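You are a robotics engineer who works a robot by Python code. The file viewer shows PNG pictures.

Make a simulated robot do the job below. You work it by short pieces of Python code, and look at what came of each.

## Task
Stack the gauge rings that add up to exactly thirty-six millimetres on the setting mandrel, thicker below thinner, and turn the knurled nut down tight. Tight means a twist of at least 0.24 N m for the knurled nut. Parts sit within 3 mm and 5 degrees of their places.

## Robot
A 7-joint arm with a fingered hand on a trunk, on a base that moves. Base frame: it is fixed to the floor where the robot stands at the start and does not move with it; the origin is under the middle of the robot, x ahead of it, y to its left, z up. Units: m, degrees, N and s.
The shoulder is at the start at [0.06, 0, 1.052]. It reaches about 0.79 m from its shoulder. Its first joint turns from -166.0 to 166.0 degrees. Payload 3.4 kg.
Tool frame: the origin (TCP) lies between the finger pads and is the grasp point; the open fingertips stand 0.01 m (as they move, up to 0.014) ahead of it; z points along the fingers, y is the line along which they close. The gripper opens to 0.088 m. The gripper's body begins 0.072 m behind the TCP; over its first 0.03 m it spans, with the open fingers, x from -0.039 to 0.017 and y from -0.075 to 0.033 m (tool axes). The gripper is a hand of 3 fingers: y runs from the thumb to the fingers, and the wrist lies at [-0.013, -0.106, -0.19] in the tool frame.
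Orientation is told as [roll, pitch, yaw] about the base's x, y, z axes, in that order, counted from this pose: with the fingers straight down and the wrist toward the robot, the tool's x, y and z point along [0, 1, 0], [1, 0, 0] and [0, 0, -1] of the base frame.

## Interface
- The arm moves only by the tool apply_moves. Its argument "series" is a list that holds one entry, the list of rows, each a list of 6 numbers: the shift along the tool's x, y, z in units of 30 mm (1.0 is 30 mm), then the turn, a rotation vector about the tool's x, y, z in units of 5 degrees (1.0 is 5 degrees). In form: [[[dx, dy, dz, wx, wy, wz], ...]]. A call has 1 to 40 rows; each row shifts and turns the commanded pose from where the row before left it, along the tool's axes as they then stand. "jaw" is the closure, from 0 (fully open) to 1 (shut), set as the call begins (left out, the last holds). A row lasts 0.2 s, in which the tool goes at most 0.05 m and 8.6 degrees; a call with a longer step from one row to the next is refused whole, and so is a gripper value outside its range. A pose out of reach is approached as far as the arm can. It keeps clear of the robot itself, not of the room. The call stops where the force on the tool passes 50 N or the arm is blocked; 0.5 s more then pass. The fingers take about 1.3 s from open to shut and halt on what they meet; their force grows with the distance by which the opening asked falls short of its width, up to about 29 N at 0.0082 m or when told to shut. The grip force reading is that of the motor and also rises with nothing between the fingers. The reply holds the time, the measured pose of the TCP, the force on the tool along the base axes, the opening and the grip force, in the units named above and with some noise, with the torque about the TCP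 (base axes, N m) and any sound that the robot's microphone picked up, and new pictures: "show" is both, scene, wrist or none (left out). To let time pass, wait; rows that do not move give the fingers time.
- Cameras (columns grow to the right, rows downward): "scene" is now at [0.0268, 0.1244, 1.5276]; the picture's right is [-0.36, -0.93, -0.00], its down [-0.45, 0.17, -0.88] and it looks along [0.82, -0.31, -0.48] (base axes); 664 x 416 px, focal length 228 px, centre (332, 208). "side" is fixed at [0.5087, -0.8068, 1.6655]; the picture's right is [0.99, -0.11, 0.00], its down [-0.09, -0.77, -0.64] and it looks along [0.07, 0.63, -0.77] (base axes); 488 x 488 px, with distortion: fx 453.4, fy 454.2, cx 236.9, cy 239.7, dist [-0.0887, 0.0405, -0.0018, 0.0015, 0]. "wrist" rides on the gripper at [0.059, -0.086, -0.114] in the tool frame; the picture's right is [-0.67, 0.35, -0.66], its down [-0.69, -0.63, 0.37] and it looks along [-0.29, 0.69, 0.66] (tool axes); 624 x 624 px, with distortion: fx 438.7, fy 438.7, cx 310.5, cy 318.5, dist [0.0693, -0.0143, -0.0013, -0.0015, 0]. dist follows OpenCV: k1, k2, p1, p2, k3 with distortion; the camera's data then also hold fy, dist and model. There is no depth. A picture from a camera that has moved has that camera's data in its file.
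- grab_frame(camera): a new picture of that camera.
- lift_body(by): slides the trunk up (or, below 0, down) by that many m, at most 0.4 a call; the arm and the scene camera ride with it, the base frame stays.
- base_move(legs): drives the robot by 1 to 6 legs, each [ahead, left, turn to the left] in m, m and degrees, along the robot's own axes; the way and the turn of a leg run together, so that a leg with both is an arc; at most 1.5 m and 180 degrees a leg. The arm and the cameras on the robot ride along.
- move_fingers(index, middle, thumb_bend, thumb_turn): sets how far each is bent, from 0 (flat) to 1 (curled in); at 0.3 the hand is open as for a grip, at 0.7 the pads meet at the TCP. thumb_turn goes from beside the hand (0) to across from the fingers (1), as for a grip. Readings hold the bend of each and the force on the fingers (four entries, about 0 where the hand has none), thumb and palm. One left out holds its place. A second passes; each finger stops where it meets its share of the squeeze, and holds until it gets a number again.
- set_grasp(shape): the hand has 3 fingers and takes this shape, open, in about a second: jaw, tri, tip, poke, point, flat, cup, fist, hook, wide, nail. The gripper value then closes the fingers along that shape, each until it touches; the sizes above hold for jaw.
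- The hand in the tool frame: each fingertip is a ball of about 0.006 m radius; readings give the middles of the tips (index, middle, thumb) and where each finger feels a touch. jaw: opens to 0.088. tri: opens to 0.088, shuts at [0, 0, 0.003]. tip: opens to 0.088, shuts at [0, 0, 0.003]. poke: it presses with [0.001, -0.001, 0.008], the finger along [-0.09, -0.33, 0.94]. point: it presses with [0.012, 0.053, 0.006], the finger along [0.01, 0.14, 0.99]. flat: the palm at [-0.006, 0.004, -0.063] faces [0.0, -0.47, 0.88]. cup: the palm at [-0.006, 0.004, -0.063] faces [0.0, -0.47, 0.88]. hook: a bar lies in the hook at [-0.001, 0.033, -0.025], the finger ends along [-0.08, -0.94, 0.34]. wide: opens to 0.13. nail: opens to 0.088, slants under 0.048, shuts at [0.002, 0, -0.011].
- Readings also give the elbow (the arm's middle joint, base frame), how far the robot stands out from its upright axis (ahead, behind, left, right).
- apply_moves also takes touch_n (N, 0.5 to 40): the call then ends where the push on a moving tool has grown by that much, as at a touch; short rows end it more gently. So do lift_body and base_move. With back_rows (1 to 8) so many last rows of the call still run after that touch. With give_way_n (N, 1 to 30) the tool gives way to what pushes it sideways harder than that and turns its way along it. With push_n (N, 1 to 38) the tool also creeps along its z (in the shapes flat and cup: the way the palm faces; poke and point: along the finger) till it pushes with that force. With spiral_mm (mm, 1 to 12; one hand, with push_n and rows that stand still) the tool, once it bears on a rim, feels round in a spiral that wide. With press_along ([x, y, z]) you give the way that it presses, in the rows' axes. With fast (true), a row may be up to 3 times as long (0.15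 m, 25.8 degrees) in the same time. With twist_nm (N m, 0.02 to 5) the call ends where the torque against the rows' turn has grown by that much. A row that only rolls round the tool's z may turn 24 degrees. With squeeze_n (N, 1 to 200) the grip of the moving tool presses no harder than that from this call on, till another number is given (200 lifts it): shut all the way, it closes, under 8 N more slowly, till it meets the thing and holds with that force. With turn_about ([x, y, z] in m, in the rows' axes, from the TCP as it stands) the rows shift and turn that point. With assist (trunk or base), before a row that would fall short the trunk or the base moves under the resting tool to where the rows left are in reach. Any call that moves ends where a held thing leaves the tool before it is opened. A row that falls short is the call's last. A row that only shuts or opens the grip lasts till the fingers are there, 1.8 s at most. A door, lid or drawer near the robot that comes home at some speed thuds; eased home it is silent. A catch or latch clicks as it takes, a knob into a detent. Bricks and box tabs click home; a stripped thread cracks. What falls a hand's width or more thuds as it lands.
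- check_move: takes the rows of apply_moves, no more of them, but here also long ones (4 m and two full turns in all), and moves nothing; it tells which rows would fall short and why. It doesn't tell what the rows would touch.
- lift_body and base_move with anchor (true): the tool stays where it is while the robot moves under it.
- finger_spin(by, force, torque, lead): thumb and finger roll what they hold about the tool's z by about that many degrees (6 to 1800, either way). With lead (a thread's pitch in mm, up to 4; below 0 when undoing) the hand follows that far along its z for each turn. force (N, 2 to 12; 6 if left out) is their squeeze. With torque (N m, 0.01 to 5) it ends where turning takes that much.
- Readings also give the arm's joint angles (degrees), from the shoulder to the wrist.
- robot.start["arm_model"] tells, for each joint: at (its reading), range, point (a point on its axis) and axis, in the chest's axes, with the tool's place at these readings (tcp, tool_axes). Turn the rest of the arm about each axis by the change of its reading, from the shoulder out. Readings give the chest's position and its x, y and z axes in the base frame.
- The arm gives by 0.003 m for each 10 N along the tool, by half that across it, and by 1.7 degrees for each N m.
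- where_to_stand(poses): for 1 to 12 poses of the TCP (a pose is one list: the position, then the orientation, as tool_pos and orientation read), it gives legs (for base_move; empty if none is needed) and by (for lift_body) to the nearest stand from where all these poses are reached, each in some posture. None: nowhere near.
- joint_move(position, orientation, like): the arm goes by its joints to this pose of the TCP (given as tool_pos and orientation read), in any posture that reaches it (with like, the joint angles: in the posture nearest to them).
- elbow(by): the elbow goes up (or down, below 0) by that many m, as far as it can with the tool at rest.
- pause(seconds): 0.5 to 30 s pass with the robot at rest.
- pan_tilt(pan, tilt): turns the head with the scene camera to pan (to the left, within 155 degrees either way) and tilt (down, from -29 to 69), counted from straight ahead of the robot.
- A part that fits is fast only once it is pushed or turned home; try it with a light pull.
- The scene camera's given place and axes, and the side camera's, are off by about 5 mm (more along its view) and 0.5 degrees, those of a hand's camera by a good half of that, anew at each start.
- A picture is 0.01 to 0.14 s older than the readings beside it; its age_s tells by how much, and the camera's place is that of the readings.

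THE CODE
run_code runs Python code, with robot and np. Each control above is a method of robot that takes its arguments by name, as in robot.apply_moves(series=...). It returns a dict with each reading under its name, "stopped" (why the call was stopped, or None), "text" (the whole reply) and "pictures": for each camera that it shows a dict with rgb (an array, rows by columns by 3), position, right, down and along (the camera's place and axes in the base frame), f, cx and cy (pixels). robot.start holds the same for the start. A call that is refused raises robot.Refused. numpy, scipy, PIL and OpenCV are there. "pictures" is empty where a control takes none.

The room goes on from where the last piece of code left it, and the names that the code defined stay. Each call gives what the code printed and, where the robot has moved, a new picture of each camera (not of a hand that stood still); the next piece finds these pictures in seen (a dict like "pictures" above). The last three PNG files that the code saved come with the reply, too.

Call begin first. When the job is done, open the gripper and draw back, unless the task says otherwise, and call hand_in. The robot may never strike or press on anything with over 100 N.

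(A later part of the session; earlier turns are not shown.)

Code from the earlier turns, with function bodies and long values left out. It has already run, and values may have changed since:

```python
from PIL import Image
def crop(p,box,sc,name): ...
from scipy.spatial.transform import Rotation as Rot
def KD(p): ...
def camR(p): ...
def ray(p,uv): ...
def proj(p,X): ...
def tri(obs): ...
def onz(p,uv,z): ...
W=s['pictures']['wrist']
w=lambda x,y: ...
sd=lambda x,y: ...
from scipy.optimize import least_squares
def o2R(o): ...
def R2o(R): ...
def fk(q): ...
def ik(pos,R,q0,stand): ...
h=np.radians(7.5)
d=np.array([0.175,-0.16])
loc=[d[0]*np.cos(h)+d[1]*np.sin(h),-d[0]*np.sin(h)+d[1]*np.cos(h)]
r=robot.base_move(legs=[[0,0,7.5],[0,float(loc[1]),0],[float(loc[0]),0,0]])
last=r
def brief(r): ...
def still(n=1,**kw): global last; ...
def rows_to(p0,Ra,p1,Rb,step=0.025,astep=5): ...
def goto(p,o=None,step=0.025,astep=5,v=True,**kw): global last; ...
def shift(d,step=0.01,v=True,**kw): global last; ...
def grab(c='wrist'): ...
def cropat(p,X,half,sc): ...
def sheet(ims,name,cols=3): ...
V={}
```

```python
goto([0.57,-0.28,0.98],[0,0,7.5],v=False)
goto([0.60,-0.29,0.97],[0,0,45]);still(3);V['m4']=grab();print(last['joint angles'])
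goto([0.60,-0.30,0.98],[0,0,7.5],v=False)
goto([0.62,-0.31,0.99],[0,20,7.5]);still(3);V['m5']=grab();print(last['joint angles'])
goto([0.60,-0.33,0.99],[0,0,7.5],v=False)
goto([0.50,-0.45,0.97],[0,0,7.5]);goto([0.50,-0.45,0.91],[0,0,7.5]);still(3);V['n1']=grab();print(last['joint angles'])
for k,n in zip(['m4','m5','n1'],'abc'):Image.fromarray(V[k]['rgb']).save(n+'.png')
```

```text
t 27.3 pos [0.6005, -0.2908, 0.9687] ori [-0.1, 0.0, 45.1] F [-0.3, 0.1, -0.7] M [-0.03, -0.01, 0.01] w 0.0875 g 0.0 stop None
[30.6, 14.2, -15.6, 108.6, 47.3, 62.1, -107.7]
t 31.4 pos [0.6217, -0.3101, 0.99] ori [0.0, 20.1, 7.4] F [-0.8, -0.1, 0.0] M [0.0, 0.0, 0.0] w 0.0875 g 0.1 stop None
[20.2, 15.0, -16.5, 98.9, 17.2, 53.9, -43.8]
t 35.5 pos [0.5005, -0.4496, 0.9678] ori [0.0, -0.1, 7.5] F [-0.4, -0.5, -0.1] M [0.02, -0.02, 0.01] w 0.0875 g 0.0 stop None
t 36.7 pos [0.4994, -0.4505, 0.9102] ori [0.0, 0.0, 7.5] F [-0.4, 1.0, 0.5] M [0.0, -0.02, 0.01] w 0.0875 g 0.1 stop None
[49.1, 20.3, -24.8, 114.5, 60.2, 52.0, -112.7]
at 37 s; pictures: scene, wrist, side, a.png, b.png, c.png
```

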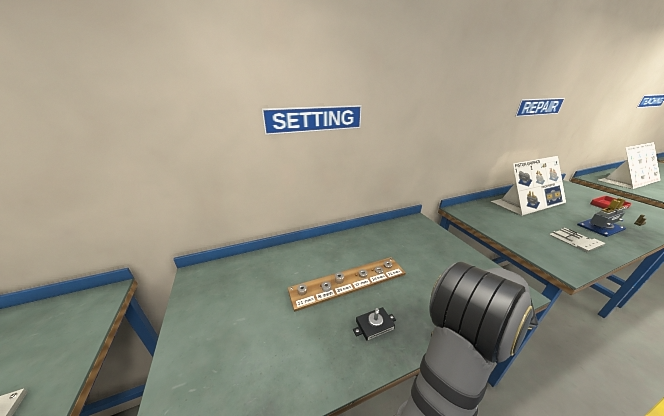

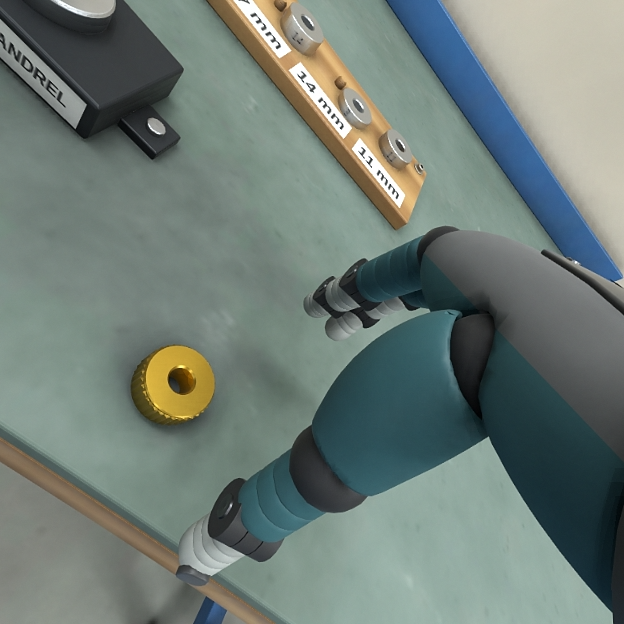

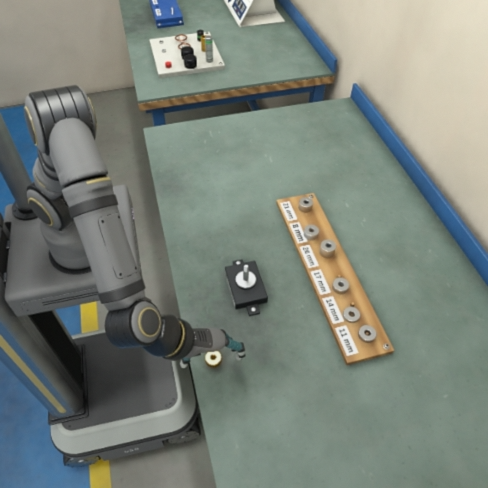

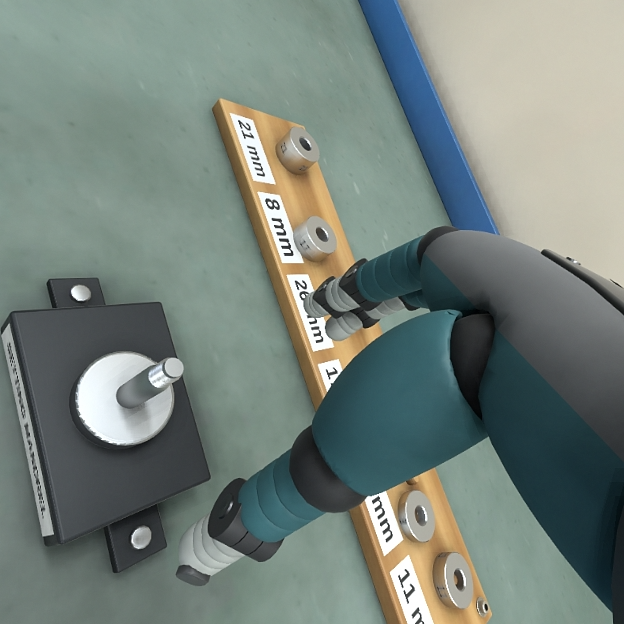

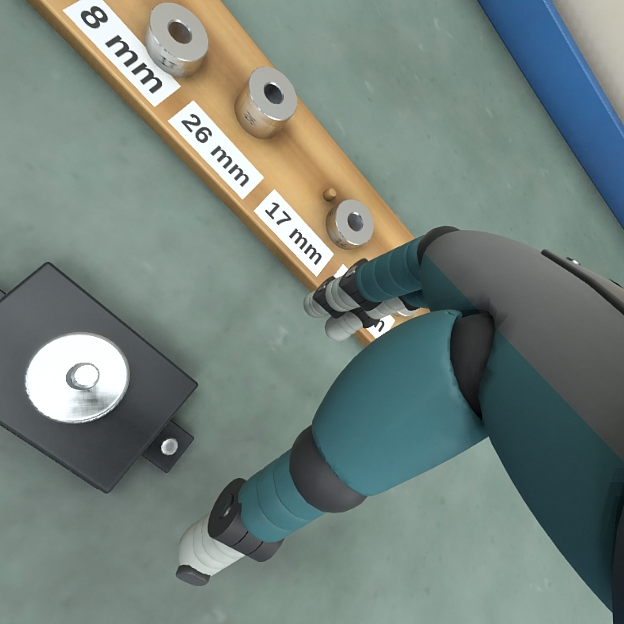

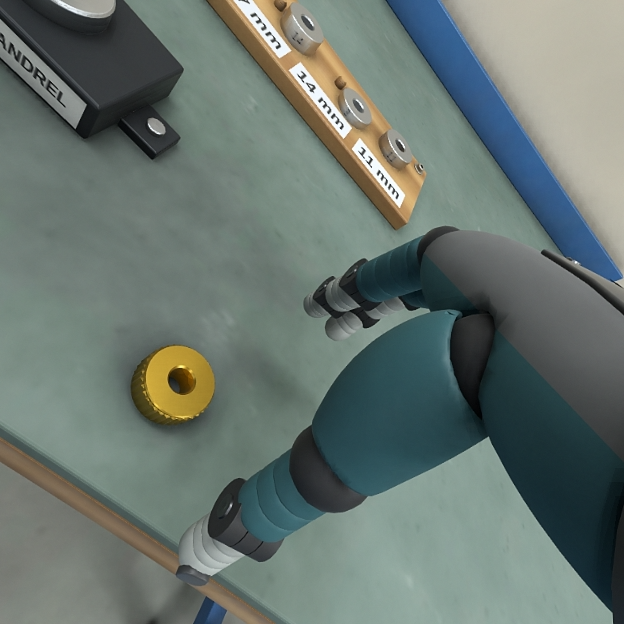

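```python
OB={'w0':dict(r21=(155.5,42),r17=(209.5,112),r26=(256.5,138),r14=(304,200),r8=(335,237),mtop=(238.5,239.5),bL=(152.5,231),bR=(249,305.5),nut=(282.5,427)),
'w1':dict(r17=(33,98),r26=(108,141),r14=(181,231),r8=(227,286),r11=(266,310),bR=(19,380)),
'a':dict(r14=(51,113),r8=(169,246),r11=(256,297)),
'b':dict(r26=(66,77),r14=(218,266),r8=(302,365)),
'c':dict(r21=(77,97),r17=(203,265),r8=(461,517),r11=(508,540)),
'm1':dict(r17=(203,80),r26=(279,134),r14=(348,242),mtop=(204,319),bL=(29,281),bR=(227,439)),
'm2':dict(r21=(135,15),r17=(220,141),r26=(297,189),mtop=(235,429),bL=(50,378)),
'm3':dict(r26=(33,18),r14=(195,119),r8=(268,161),r11=(312,166),mtop=(177,362),bR=(222,395),nut=(364,543)),
'm4':dict(r21=(306,144),r17=(322,234),r8=(421,514),r11=(459,579),mtop=(173,367),bL=(80,293),bR=(141,537)),
'm5':dict(r17=(180,31),r26=(273,93),r14=(355,220),mtop=(87,375),bR=(169,446)),
'n1':dict(r14=(308,23),r8=(358,105),r11=(399,146),bR=(156,126),nut=(182,380))}
def corr(p,d):
    q=dict(p);Rc=camR(p)
    q['position']=np.array(p['position'])+Rc.T@d[:3]
    Rn=Rot.from_rotvec(d[3:]).as_matrix().T@Rc
    q['right'],q['down'],q['along']=Rn;return q
names=sorted({k for o in OB.values() for k in o});views=list(OB)
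X0=np.array([tri([(V[v],OB[v][k]) for v in views if k in OB[v]])[0] for k in names])
def ba(x):
    d=x[:6];X=x[6:6+3*len(names)].reshape(-1,3);e=x[6+3*len(names):].reshape(-1,6)
    res=[d[:3]/0.003,d[3:]/0.006]
    for i,v in enumerate(views):
        p=corr(V[v],d+e[i]);ks=list(OB[v])
        res.append(((proj(p,X[[names.index(k) for k in ks]])-np.array([OB[v][k] for k in ks]))/0.6).ravel())
        sc=5 if v=='w0' else 1
        res+= [e[i,:3]/0.0004/sc,e[i,3:]/0.0015/sc]
    return np.concatenate(res)
sol=least_squares(ba,np.r_[np.zeros(6),X0.ravel(),np.zeros(6*len(views))],x_scale=0.001)
DW=sol.x[:6];XP=dict(zip(names,sol.x[6:6+3*len(names)].reshape(-1,3)))
C=np.linalg.inv(sol.jac.T@sol.jac);sg=np.sqrt(np.diag(C))
print('cost',sol.cost,len(sol.fun)-len(sol.x));print(DW[:3]*1000,np.degrees(DW[3:]),sg[:3]*1000)
for i,k in enumerate(names):print(k,XP[k].round(4),X0[i].round(4),(sg[6+3*i:9+3*i]*1000).round(2))
E=dict(zip(views,sol.x[6+3*len(names):].reshape(-1,6)))
for v in views:print(v,(E[v][:3]*1000).round(1),np.degrees(E[v][3:]).round(2))
```

```text
cost 34.735136595124544 90
[1.19606293 1.77795744 2.38115598] [0.11346801 0.10752594 0.19671724] [1.07466622 0.74148821 1.17603408]
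bL [ 0.577  -0.2043  0.8561] [ 0.5753 -0.2018  0.8561] [0.69 0.64 1.77]
bR [ 0.5944 -0.327   0.8571] [ 0.5931 -0.325   0.8573] [0.61 0.6  1.51]
mtop [ 0.5857 -0.2658  0.9239] [ 0.5852 -0.2636  0.9234] [0.54 0.56 1.44]
nut [ 0.503  -0.4277  0.8631] [ 0.5025 -0.4259  0.8626] [0.76 0.67 1.66]
r11 [ 0.8103 -0.4149  0.8728] [ 0.809  -0.4129  0.8729] [0.96 0.73 1.68]
r14 [ 0.7854 -0.2983  0.8766] [ 0.7848 -0.2956  0.8765] [0.75 0.67 1.6 ]
r17 [ 0.7539 -0.1457  0.8794] [ 0.7531 -0.143   0.8785] [0.93 0.7  1.68]
r21 [ 0.7581 -0.0593  0.884 ] [ 0.7581 -0.0553  0.8823] [1.54 1.12 2.01]
r26 [ 0.7784 -0.2013  0.8888] [ 0.7768 -0.1987  0.8894] [0.82 0.67 1.64]
r8 [ 0.7909 -0.3678  0.8705] [ 0.7898 -0.3652  0.8706] [0.81 0.68 1.63]
w0 [0.  0.3 1.6] [-0.05 -0.05 -0.1 ]
w1 [-0.2 -0.2  0.1] [ 0.05 -0.04  0.03]
a [-0.5 -0.1 -0.2] [ 0.01 -0.1   0.03]
b [0.5 0.1 0.2] [-0.03  0.09  0.02]
c [ 0.3 -0.3  0.3] [0.05 0.05 0.02]
m1 [-0.   0.4 -0.1] [-0.04 -0.02 -0.04]
m2 [-0.1  0.2 -0.3] [ 0.01 -0.02 -0.01]
m3 [-0.   0.1  0.2] [-0.03  0.01 -0.05]
m4 [ 0.4  0.  -0.1] [ 0.01  0.09 -0.02]
m5 [-0.7 -0.5 -0.1] [ 0.03 -0.11  0.05]
n1 [0.3 0.3 0. ] [-0.05  0.05 -0.02]
at 37 s; pictures: none, as the robot has not moved
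```

```python
from PIL import ImageDraw
def circ(c,r,n=60,ax=None):
    t=np.linspace(0,2*np.pi,n);B=np.eye(3) if ax is None else ax
    return np.array(c)+r*np.outer(np.cos(t),B[:,0])+r*np.outer(np.sin(t),B[:,1])
def overlay(p,X,half,sc,curves,col=(255,0,0)):
    im,box=cropat(p,X,half,sc);dr=ImageDraw.Draw(im)
    for c in curves:
        uv=(proj(p,c)-[box[0],box[1]]+0.5)*sc
        for u,v in uv:dr.ellipse([u-1,v-1,u+1,v+1],fill=col)
    return im
def cv_(v):return corr(V[v],DW+E.get(v,0))
Z=np.array([0,0,1.])
def ringc(c,h,ro=0.016,ri=0.0058):return [circ(c,ro),circ(c,ri,24),circ(c-Z*h,ro)]
m=XP['mtop']
mc=[circ(m,0.004,20),circ(m-Z*0.015,0.005,20),circ(m-Z*0.05,0.005,20),circ(m-Z*0.05,0.021)]
sheet([overlay(cv_('c'),XP['r17'],55,4.5,ringc(XP['r17'],.017)),overlay(cv_('a'),XP['r11'],55,4.5,ringc(XP['r11'],.011)),overlay(cv_('a'),XP['r8'],55,4.5,ringc(XP['r8'],.008)),
overlay(cv_('n1'),XP['nut'],55,4.5,ringc(XP['nut'],.014,.016,.005)),overlay(cv_('m1'),m-Z*.03,70,3.5,mc),overlay(cv_('m2'),m-Z*.03,70,3.5,mc)],'a.png')
sheet([cropat(cv_(v),m-Z*.015,45,6)[0] for v in['m1','m2','m4','m5']],'b.png',2)
```

```text
at 37 s; pictures: a.png, b.png
```

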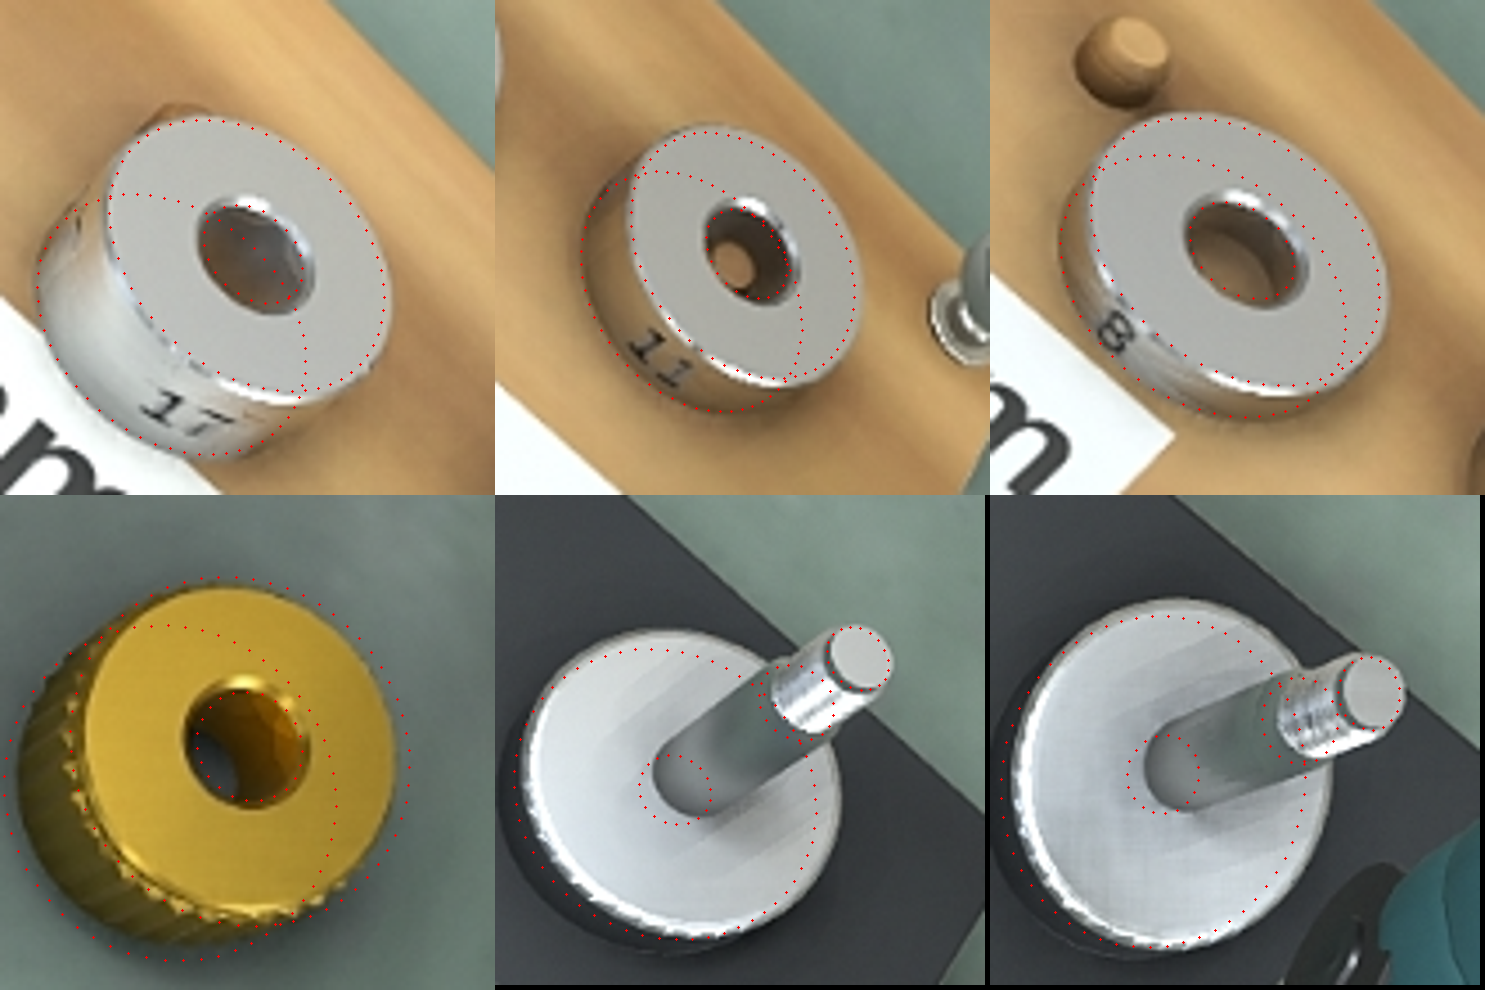

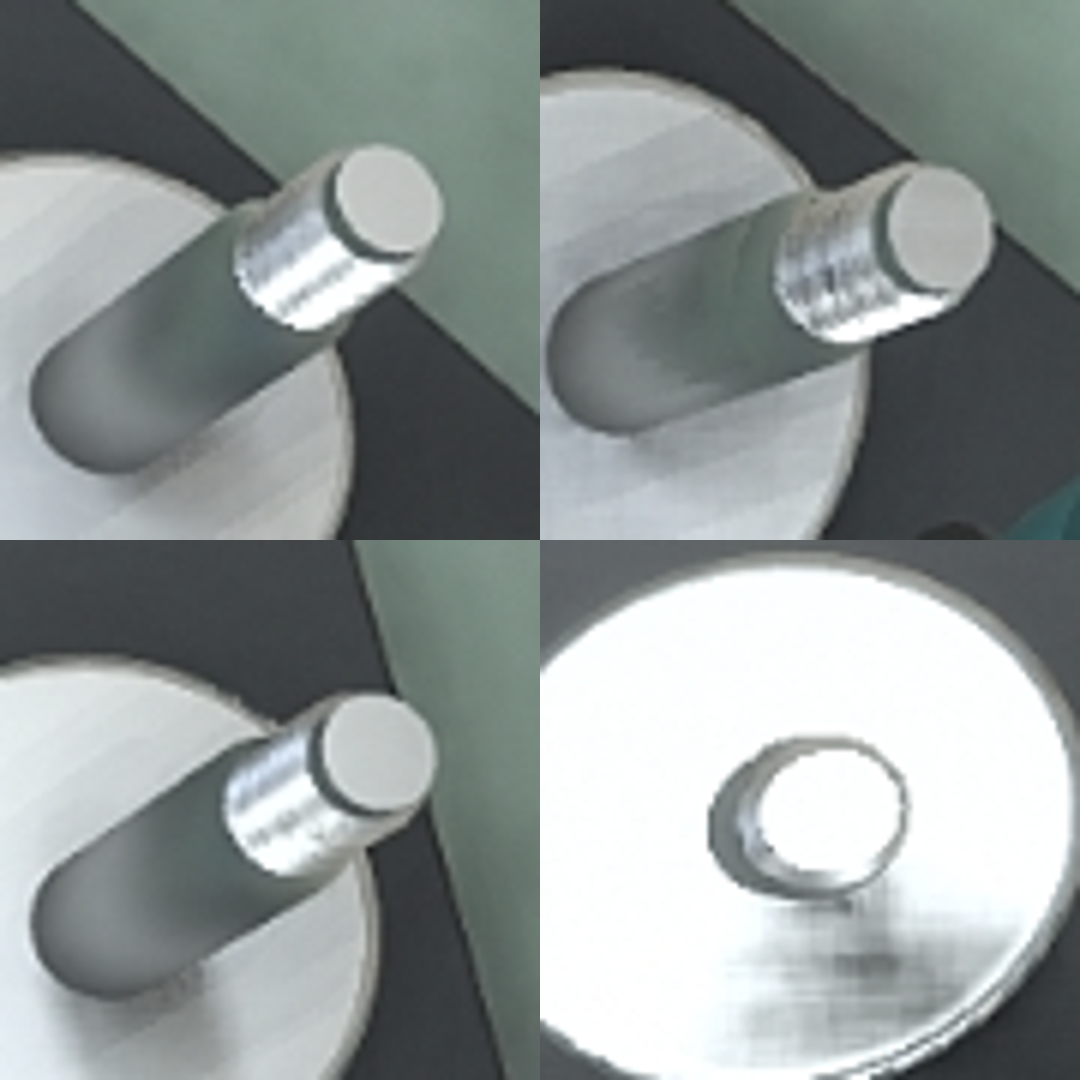

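```python
goto([0.52,-0.45,1.0],[0,0,7.5]);goto([0.66,-0.40,1.0],[0,0,7.5])
FT={};ims=[]
for sh in ['jaw','tri','tip','nail']:
    last=robot.set_grasp(shape=sh)
    for j in [0.3,0.45,0.55,0.65]:
        r=still(4,jaw=j);print(sh,j,r['width'],r['fingertips'],r['bend'])
    p=grab();FT[sh]=(p,r);ims.append(Image.fromarray(p['rgb']).crop((150,200,500,550)).resize((700,700),Image.BICUBIC))
sheet(ims,'a.png',2)
```

```text
t 38.6 pos [0.5207, -0.4519, 0.998] ori [-0.1, 0.0, 7.5] F [0.9, -0.2, 0.3] M [0.06, 0.0, 0.0] w 0.0875 g 0.1 stop None
t 40.3 pos [0.661, -0.3979, 1.0023] ori [0.2, 0.2, 7.6] F [-0.1, -0.2, 0.0] M [0.02, 0.0, 0.0] w 0.0875 g 0.1 stop None
jaw 0.3 0.0637 [[0.0048, 0.0375, 0.004], [-0.0084, 0.0365, 0.0032], [0.0, -0.0373, 0.0035]] [0.42, 0.42, 0.41, 0.99]
jaw 0.45 0.0477 [[0.0049, 0.0298, 0.0033], [-0.0088, 0.0309, 0.0034], [0.0, -0.0309, 0.0026]] [0.48, 0.48, 0.49, 1.0]
jaw 0.55 0.0394 [[0.0051, 0.0252, 0.0033], [-0.01, 0.0263, 0.0037], [-0.0005, -0.0266, 0.002]] [0.52, 0.52, 0.5, 1.0]
jaw 0.65 0.0296 [[0.0051, 0.0218, 0.0034], [-0.0096, 0.0217, 0.003], [-0.0003, -0.022, 0.0031]] [0.56, 0.56, 0.57, 1.0]
tri 0.3 0.0599 [[0.0069, 0.0373, 0.003], [-0.0072, 0.0369, 0.0028], [0.0001, -0.0369, 0.001]] [0.42, 0.42, 0.43, 0.99]
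tri 0.45 0.0474 [[0.0071, 0.0303, 0.003], [-0.0075, 0.0294, 0.0024], [0.0002, -0.0318, 0.002]] [0.48, 0.48, 0.49, 1.0]
tri 0.55 0.0388 [[0.0073, 0.0254, 0.0031], [-0.0074, 0.0255, 0.0023], [0.0003, -0.0255, 0.0029]] [0.52, 0.52, 0.53, 1.0]
tri 0.65 0.0291 [[0.0074, 0.0211, 0.003], [-0.0062, 0.0209, 0.0039], [0.0005, -0.0216, 0.0031]] [0.56, 0.56, 0.57, 1.0]
tip 0.3 0.0648 [[0.0001, 0.0362, 0.0039], [-0.008, -0.0028, -0.04], [0.0002, -0.0372, 0.0033]] [0.42, 0.93, 0.4, 1.0]
tip 0.45 0.048 [[-0.0002, 0.0301, 0.0035], [-0.0066, -0.0033, -0.0388], [-0.0003, -0.0311, 0.003]] [0.48, 0.93, 0.48, 1.0]
tip 0.55 0.0379 [[0.0007, 0.025, 0.0033], [-0.0071, -0.003, -0.0399], [-0.0001, -0.0268, 0.003]] [0.52, 0.93, 0.54, 1.0]
tip 0.65 0.0317 [[-0.0002, 0.0215, 0.0028], [-0.0071, -0.003, -0.0399], [0.0009, -0.0205, 0.0018]] [0.57, 0.93, 0.56, 1.0]
nail 0.3 0.0612 [[-0.0001, 0.0359, -0.0014], [-0.0071, -0.003, -0.0399], [-0.0002, -0.0374, -0.003]] [0.45, 0.93, 0.38, 1.0]
nail 0.45 0.0486 [[-0.0003, 0.03, -0.0108], [-0.0075, -0.0032, -0.0396], [0.0009, -0.0302, -0.0112]] [0.54, 0.93, 0.38, 1.0]
nail 0.55 0.0397 [[0.0011, 0.0261, -0.0098], [-0.0066, -0.0032, -0.0398], [-0.0006, -0.0271, -0.0115]] [0.6, 0.93, 0.39, 1.0]
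nail 0.65 0.0305 [[0.0015, 0.0223, -0.0103], [-0.0066, -0.0032, -0.0398], [0.0014, -0.0219, -0.0121]] [0.65, 0.93, 0.47, 1.0]
at 67 s; pictures: scene, wrist, side, a.png
```

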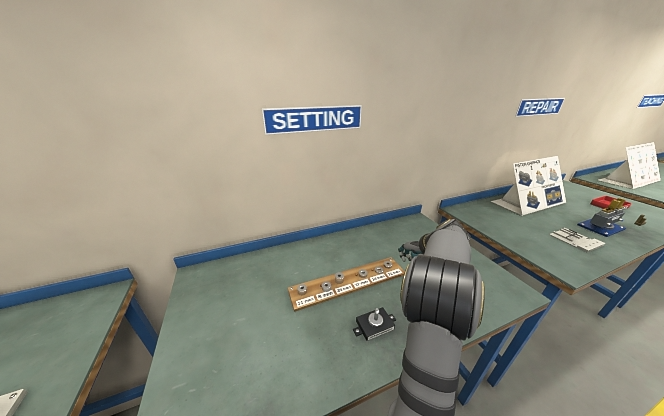

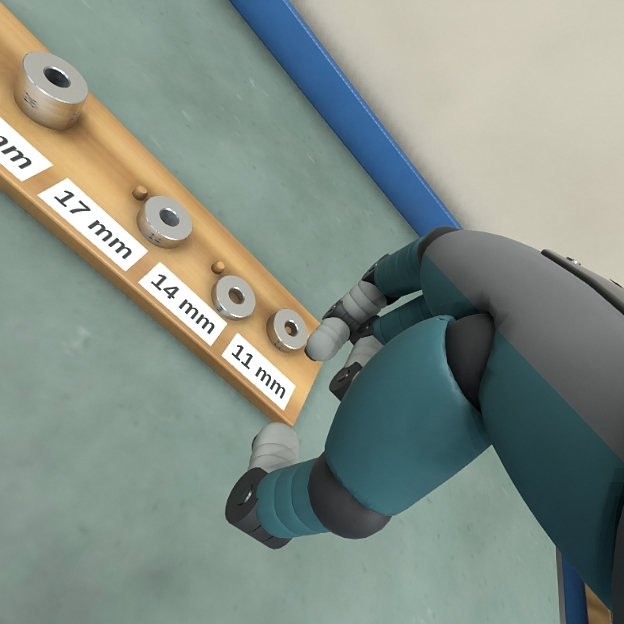

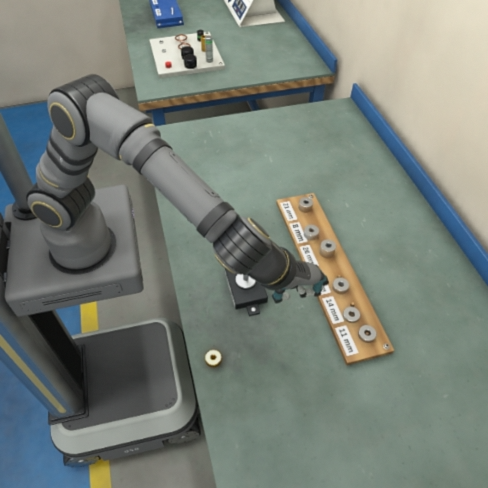

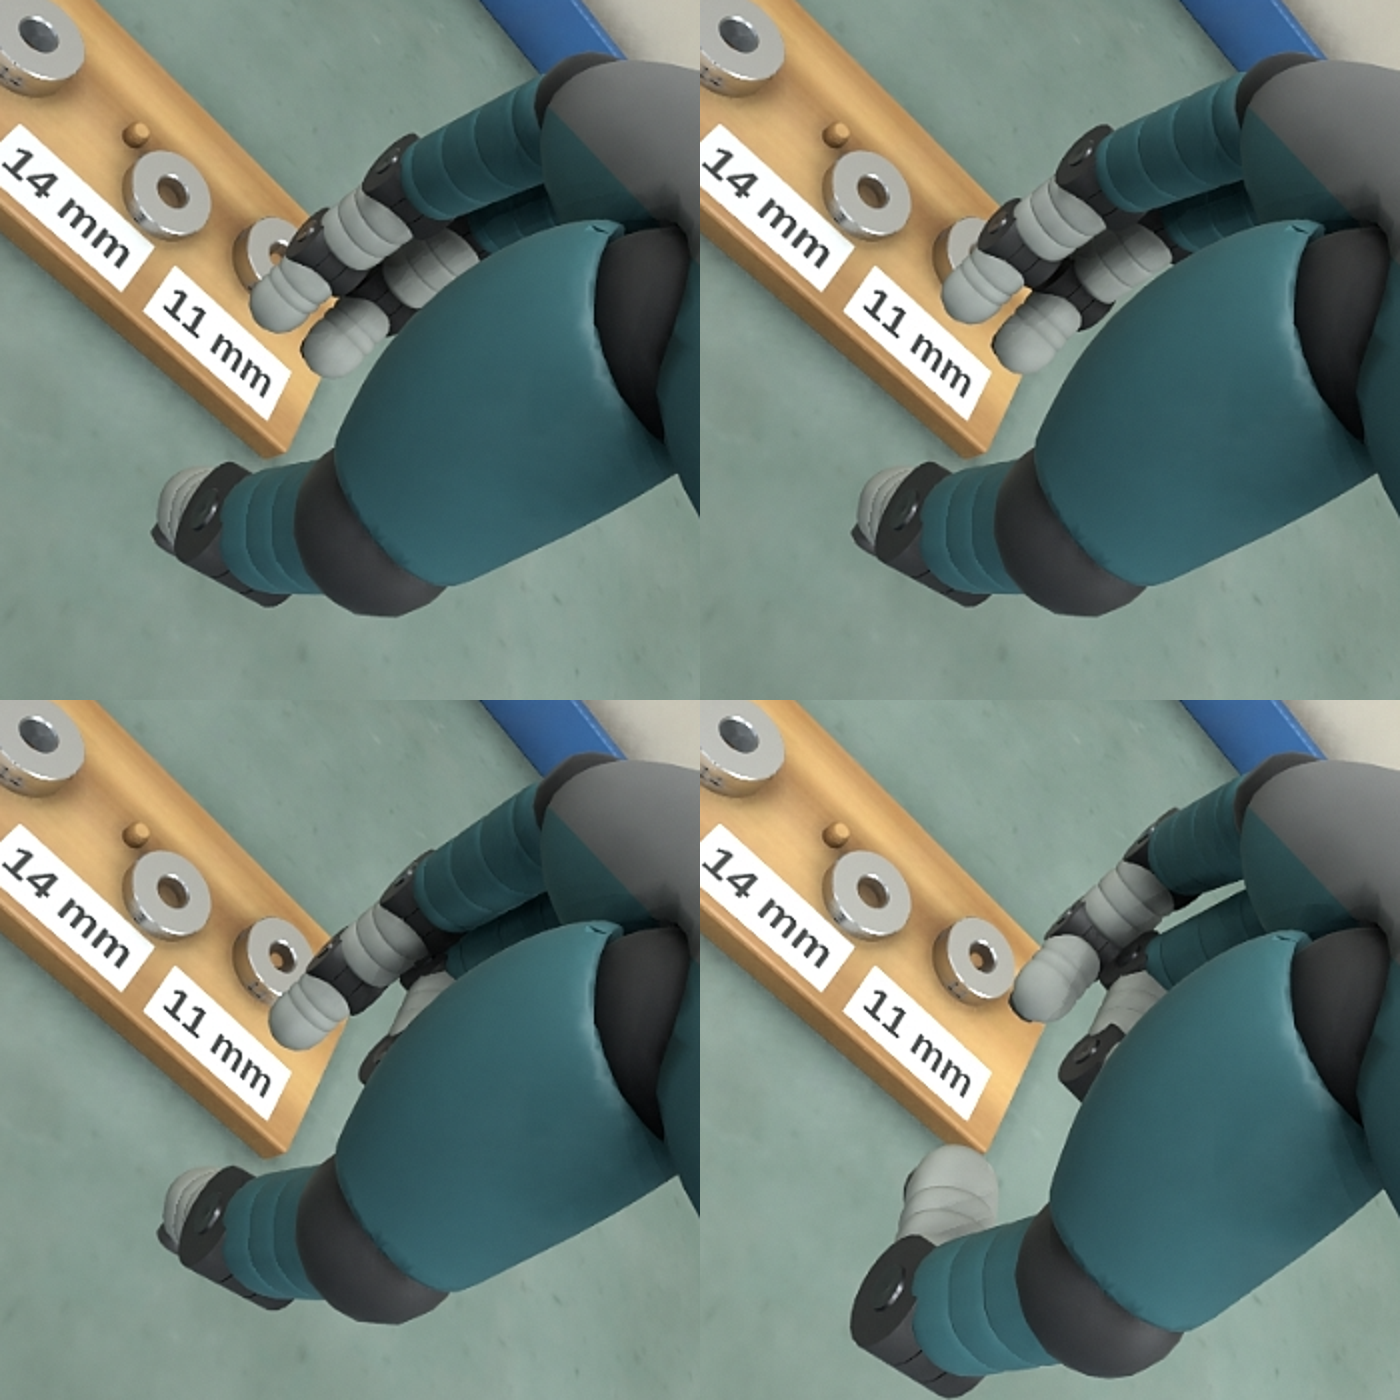

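```python
last=robot.set_grasp(shape='tri');still(4,jaw=0.42)
def fine(p,o,n=2,tol=0.0006,**kw):
    # small corrections from averaged readings
    global last
    for i in range(n+1):
        rs=[robot.pause(seconds=0.5) for _ in range(2)];last=dict(rs[-1])
        last['tool_pos']=list(np.mean([r['tool_pos'] for r in rs],0).round(5));last['orientation']=list(np.mean([r['orientation'] for r in rs],0).round(2))
        e=np.array(p)-last['tool_pos'];eo=np.abs(np.array(o)-last['orientation']).max()
        if (np.abs(e).max()<tol and eo<0.35) or i==n:break
        goto(p,o,v=False,**kw)
    print('fine err mm',(e*1000).round(1),'ori',np.array(last['orientation']),'q',last['joint angles'])
c=XP['r17'];o17=[0,0,-12]
goto([c[0],c[1],0.96],o17);print(last['joint angles'])
goto([c[0],c[1],0.90],o17);fine([c[0],c[1],0.90],o17)
p=corr(grab(),DW)
def tipsW(r):return np.array(r['tool_pos'])+np.array(r['fingertips'])@o2R(r['orientation']).T
overlay(p,c+Z*.01,130,3.5,ringc(c,.017)+[tipsW(last)]).save('a.png')
```

```text
t 73.0 pos [0.7525, -0.1469, 0.9589] ori [0.0, -0.2, -11.9] F [0.4, -0.9, 0.3] M [0.01, -0.02, 0.0] w 0.0514 g 0.1 stop None
[-21.9, 25.2, -34.0, 99.9, 12.6, 22.6, 4.6]
t 74.0 pos [0.7532, -0.1457, 0.8978] ori [-0.1, 0.2, -12.0] F [-1.0, -0.1, 0.6] M [0.0, 0.0, -0.03] w 0.0514 g 0.1 stop None
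fine err mm [-1.2 -0.9 -0.9] ori [  0.2  -0.3 -12.1] q [-17.3, 31.4, -28.2, 101.8, 16.7, 14.2, 2.6]
at 78 s; pictures: scene, wrist, side, a.png
```

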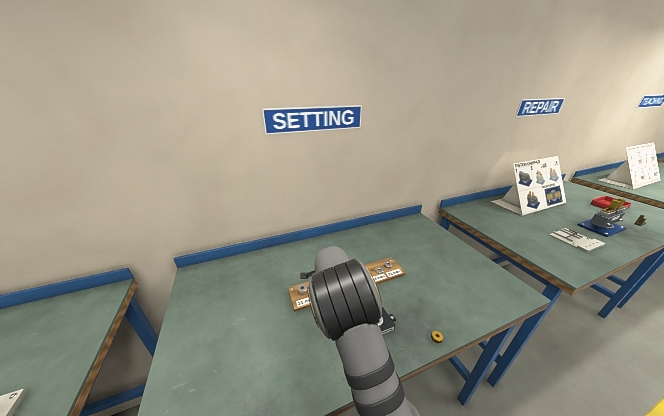

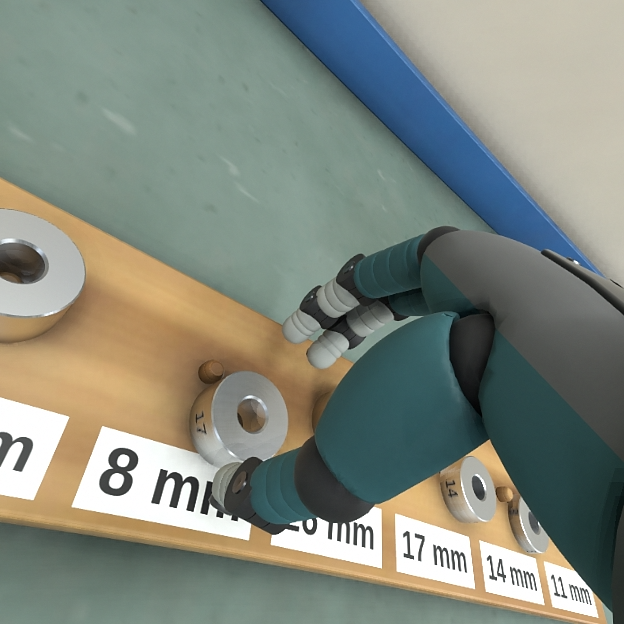

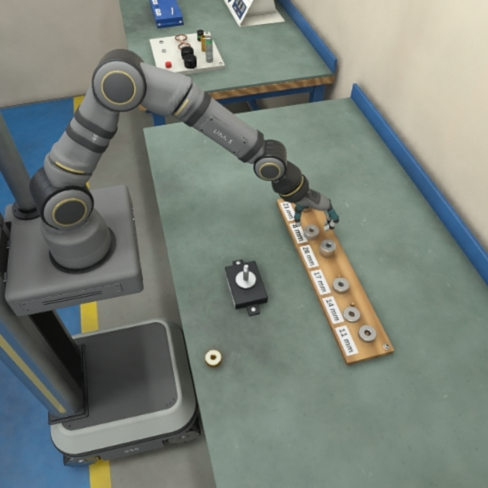

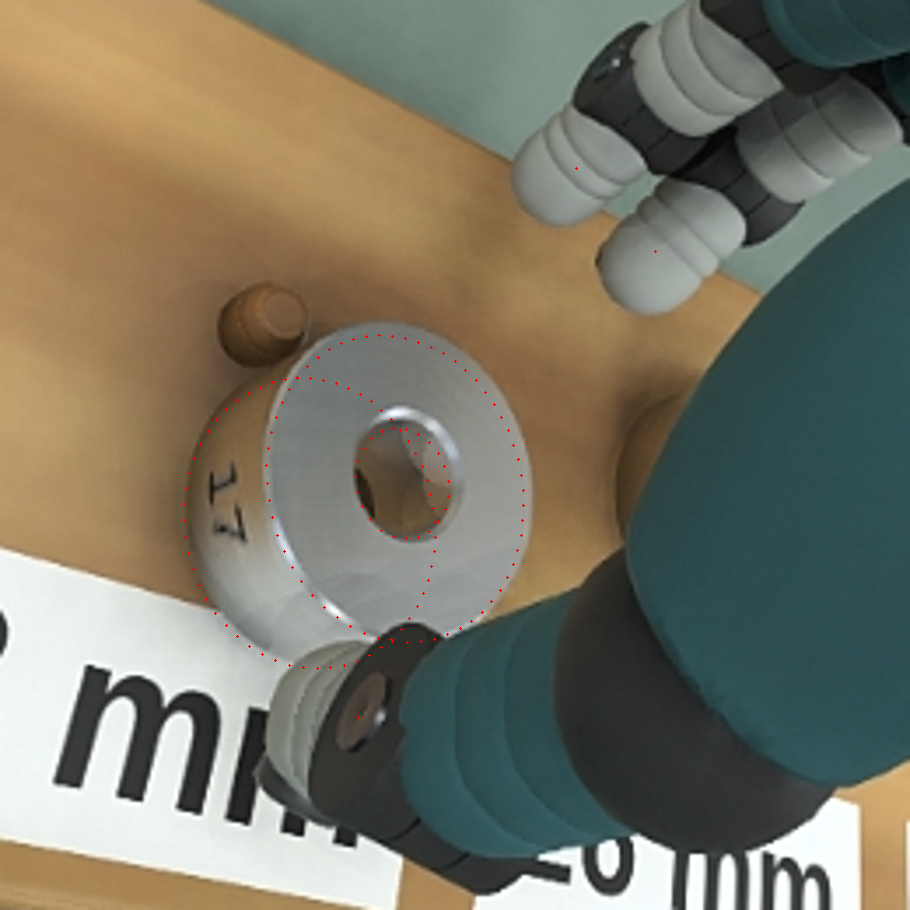

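```python
def meas(n=3):
    global last
    rs=[robot.pause(seconds=0.5) for _ in range(n)];last=dict(rs[-1])
    for k in['tool_pos','orientation','wrist_force','moment']:last[k]=np.mean([r[k] for r in rs],0).round(5).tolist()
    return np.array(last['tool_pos']),np.std([r['tool_pos'] for r in rs],0)
print(meas(4));still(2);print(meas(4));still(2);print(meas(4))
shift([0,0,-0.015],step=0.005,touch_n=3);print(meas())
shift([0,0,-0.02],step=0.002,touch_n=2.5);print(last['text']);print(meas(),last['wrist_force'])
```

```text
(array([ 0.7551, -0.1448,  0.9009]), array([0., 0., 0.]))
(array([ 0.7551, -0.1448,  0.9009]), array([0., 0., 0.]))
(array([ 0.7551, -0.1448,  0.9009]), array([0., 0., 0.]))
t 86.4 pos [0.7544, -0.1445, 0.8872] ori [0.2, -0.2, -12.3] F [0.5, -0.1, 0.2] M [-0.01, 0.02, 0.02] w 0.0514 g 0.0 stop None
(array([ 0.7543 , -0.14423,  0.88707]), array([1.11022302e-16, 4.71404521e-05, 4.71404521e-05]))
t 90.2 pos [0.7553, -0.145, 0.8739] ori [0.2, -0.2, -12.3] F [0.4, -0.5, 0.7] M [-0.03, 0.02, -0.03] w 0.0515 g 0.0 stop stopped in row 9: the force on the tool changed by as much as was asked; the commanded pose now lies on the row's line, as far along as the tool got
clock: 90.2
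tool_pos: [0.7553, -0.145, 0.8739]
orientation: [0.2, -0.2, -12.3]
wrist_force: [0.4, -0.5, 0.7]
moment: [-0.03, 0.02, -0.03]
width: 0.0515
grip_force: 0.0
shape: tri
bend: [0.46, 0.47, 0.47, 1.0]
finger forces: [0.1, 0.6, 0.0, 0.0, 0.6, 0.1]
fingertips: [[0.0066, 0.0319, 0.0032], [-0.0066, 0.0321, 0.0032], [-0.0007, -0.0318, 0.0022]]
touch: [-, [-0.0114, 0.0309, 0.0101], [0.0026, -0.0362, 0.0102]]
joint angles: [-14.7, 34.6, -25.1, 102.0, 17.9, 10.4, 1.8]
elbow: [0.4001, -0.0961, 1.2478]
joints allow a turn about the tool's z of: [100.0, -120.0]
trunk travel left (down, up): [-0.525, 0.065]
robot x, y, heading: [0.1745, -0.1574, 7.5]
stands out: [0.631, 0.271, 0.264, 0.272]
chest position: [0.1755, -0.1557, 1.0521]
chest axes: [[0.9907, 0.1359, 0.0002], [-0.1359, 0.9907, -0.0005], [-0.0002, 0.0005, 1.0]]
head pan, tilt: [-21.0, 28.8]
stopped in row 9: the force on the tool changed by as much as was asked; the commanded pose now lies on the row's line, as far along as the tool got
(array([ 0.75527, -0.145  ,  0.87437]), array([4.71404521e-05, 1.41421356e-04, 4.71404521e-05])) [-0.03333, 0.06667, 2.1]
at 92 s; pictures: scene, wrist, side
```

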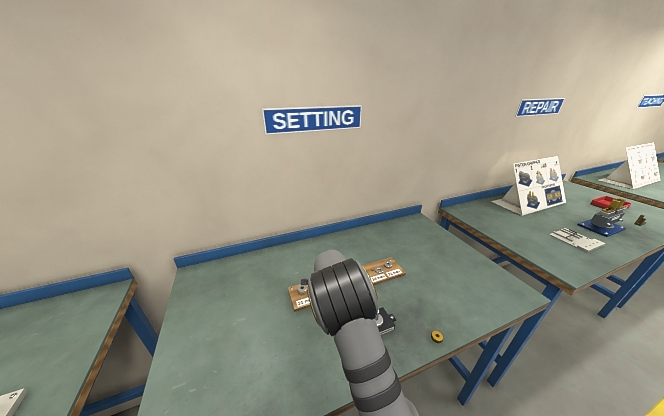

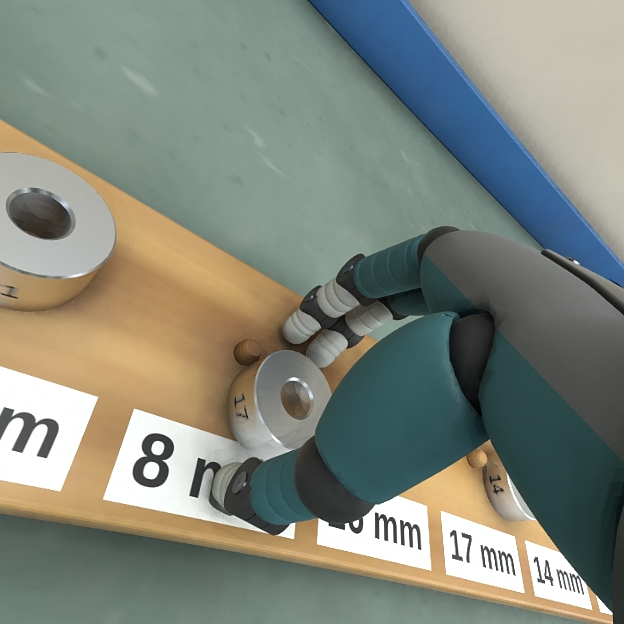

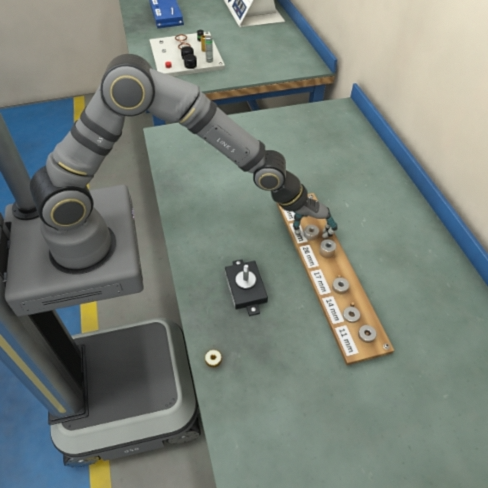

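```python
shift([-0.0008,-0.0003,0.003],step=0.003)
r=still(8,jaw=1.0,squeeze_n=12);print(r['text'])
g17=meas()[0];print(g17,last['wrist_force']);V['g17']=grab()
shift([0,0,0.012],step=0.004);shift([0,0,0.06],step=0.012);print(meas(),last['wrist_force'],last['fingertips'],last['finger forces'],last.get('touch'))
```

```text
t 93.4 pos [0.7559, -0.1459, 0.8776] ori [0.2, -0.3, -12.1] F [-0.3, -0.1, 0.2] M [-0.02, 0.03, 0.0] w 0.0515 g 0.0 stop None
clock: 96.5
tool_pos: [0.755, -0.1453, 0.8765]
orientation: [0.2, -0.3, -12.1]
wrist_force: [-0.9, 0.9, 0.7]
mean force: [0.08, -0.04, 0.03]
moment: [0.02, -0.01, 0.01]
width: 0.0273
grip_force: 12.5
shape: tri
bend: [0.59, 0.58, 0.56, 1.0]
finger forces: [4.8, 5.2, 0.0, 0.0, 9.5, 0.1]
fingertips: [[0.0078, 0.0184, 0.0025], [-0.007, 0.0195, 0.0026], [-0.0001, -0.0209, 0.0028]]
touch: [[0.005, 0.0146, 0.0037], [-0.0061, 0.0152, 0.0038], [-0.0005, -0.0169, 0.0016]]
joint angles: [-14.9, 34.0, -25.3, 102.3, 17.7, 10.7, 1.8]
elbow: [0.3975, -0.0958, 1.2543]
joints allow a turn about the tool's z of: [110.0, -120.0]
trunk travel left (down, up): [-0.525, 0.065]
robot x, y, heading: [0.1745, -0.1574, 7.5]
stands out: [0.623, 0.271, 0.264, 0.272]
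chest position: [0.1757, -0.1557, 1.0521]
chest axes: [[0.9907, 0.1359, 0.0], [-0.1359, 0.9907, -0.0005], [-0.0001, 0.0005, 1.0]]
head pan, tilt: [-21.0, 28.8]
[ 0.755   -0.14527  0.87643] [0.33333, 0.26667, 0.3]
t 98.9 pos [0.7537, -0.1442, 0.8895] ori [0.2, -0.3, -12.1] F [0.5, 0.7, -1.5] M [0.01, 0.02, 0.0] w 0.0274 g 11.9 stop None
t 100.4 pos [0.7546, -0.1456, 0.9487] ori [0.2, -0.4, -12.1] F [-0.5, -0.2, -1.2] M [-0.02, -0.01, -0.01] w 0.0274 g 11.4 stop None
(array([ 0.7546 , -0.1456 ,  0.94853]), array([0.00000000e+00, 0.00000000e+00, 4.71404521e-05])) [-0.2, 0.03333, -0.93333] [[0.0078, 0.0184, 0.0025], [-0.007, 0.0195, 0.0026], [-0.0007, -0.021, 0.002]] [5.8, 5.4, 0.0, 0.0, 10.5, 0.0] [[0.0049, 0.0148, 0.0028], [-0.0055, 0.0168, 0.003], [0.0, -0.017, 0.0024]]
at 102 s; pictures: scene, wrist, side
```

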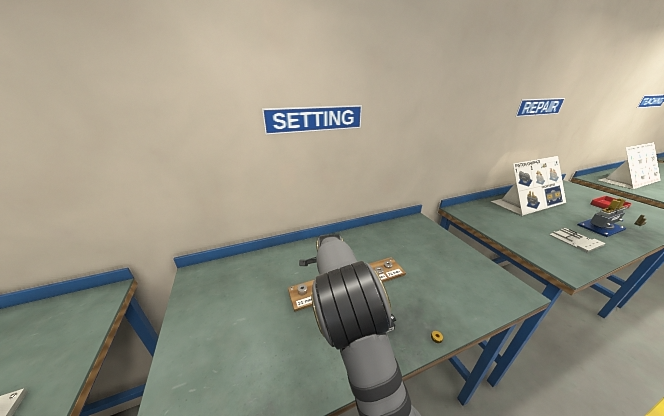

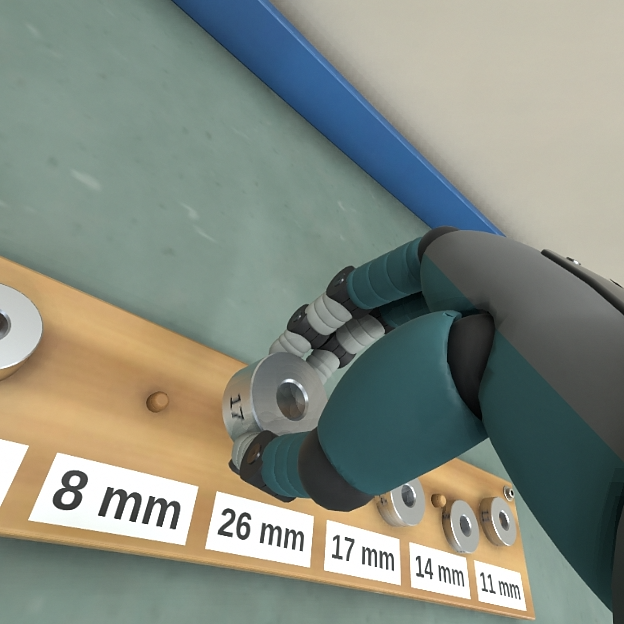

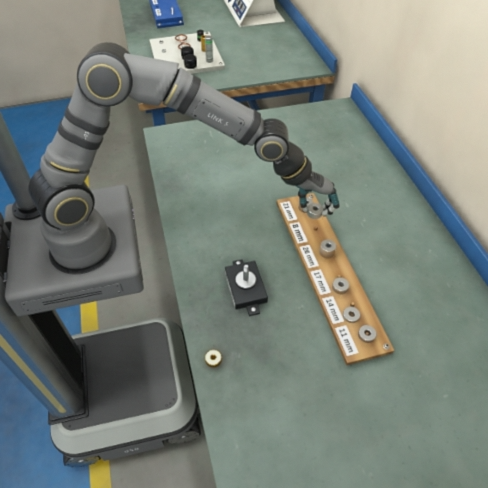

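```python
ZB=0.8641
def ba2(x):
    X=dict(zip(names,x[6:6+3*len(names)].reshape(-1,3)))
    return np.r_[ba(x),[(X['r%d'%h][2]-ZB-h/1000)/0.0006 for h in(8,11,14,17,21,26)]]
sol=least_squares(ba2,sol.x,x_scale=0.001)
DW=sol.x[:6];XP=dict(zip(names,sol.x[6:6+3*len(names)].reshape(-1,3)));E=dict(zip(views,sol.x[6+3*len(names):].reshape(-1,6)))
print(sol.cost,DW[:3]*1000,np.degrees(DW[3:]));print({k:v.round(4).tolist() for k,v in XP.items()})
m=XP['mtop'];om=[0,0,7.5]
goto([0.74,-0.16,0.975],[0,0,0]);goto([m[0],m[1],0.975],om,step=0.015);goto([m[0],m[1],0.952],om,step=0.006);meas();print(last['tool_pos'],last['orientation'],last['joint angles'])
def held(ct,h,ro=0.0162,ri=0.006):
    R=o2R(last['orientation']);c=np.array(last['tool_pos'])+R@np.array(ct)
    return c,[circ(c,ro,ax=R),circ(c,ri,24,ax=R),circ(c+R[:,2]*h,ro,ax=R)]
def mcur(m):return [circ(m,0.004,20),circ(m-Z*0.047,0.005,20),circ(m-Z*0.047,0.022)]
p=corr(grab(),DW);c,cu=held([0,-0.0005,-0.0047],.017)
overlay(p,c-Z*.025,130,4.5,cu+mcur(m)).save('a.png')
```

```text
35.74644063868036 [1.98532107 1.31979642 1.33858189] [0.10680271 0.15098515 0.18155767]
{'bL': [0.5771, -0.2044, 0.8574], 'bR': [0.5944, -0.3271, 0.8586], 'mtop': [0.5857, -0.2658, 0.9251], 'nut': [0.5029, -0.4277, 0.8647], 'r11': [0.8099, -0.4149, 0.8747], 'r14': [0.7853, -0.2984, 0.8781], 'r17': [0.7537, -0.1459, 0.881], 'r21': [0.7584, -0.0593, 0.8852], 'r26': [0.7784, -0.2014, 0.8902], 'r8': [0.7906, -0.3679, 0.8722]}
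t 103.0 pos [0.7392, -0.1609, 0.9763] ori [0.1, 0.1, 0.1] F [-0.3, -0.8, -1.3] M [0.04, 0.02, 0.03] w 0.0274 g 11.6 stop None
t 106.1 pos [0.5864, -0.2637, 0.9755] ori [-0.3, 0.2, 7.2] F [0.1, 0.2, -0.6] M [0.02, 0.02, -0.01] w 0.0275 g 11.7 stop None
t 107.4 pos [0.5846, -0.2664, 0.9534] ori [0.1, -0.4, 7.8] F [0.9, -0.5, -0.8] M [-0.01, -0.03, -0.04] w 0.0275 g 11.7 stop None
[0.5844, -0.2664, 0.95337] [0.1, -0.4, 7.7] [12.9, -2.3, -25.0, 131.7, 49.0, 28.3, -77.6]
at 109 s; pictures: scene, wrist, side, a.png
```

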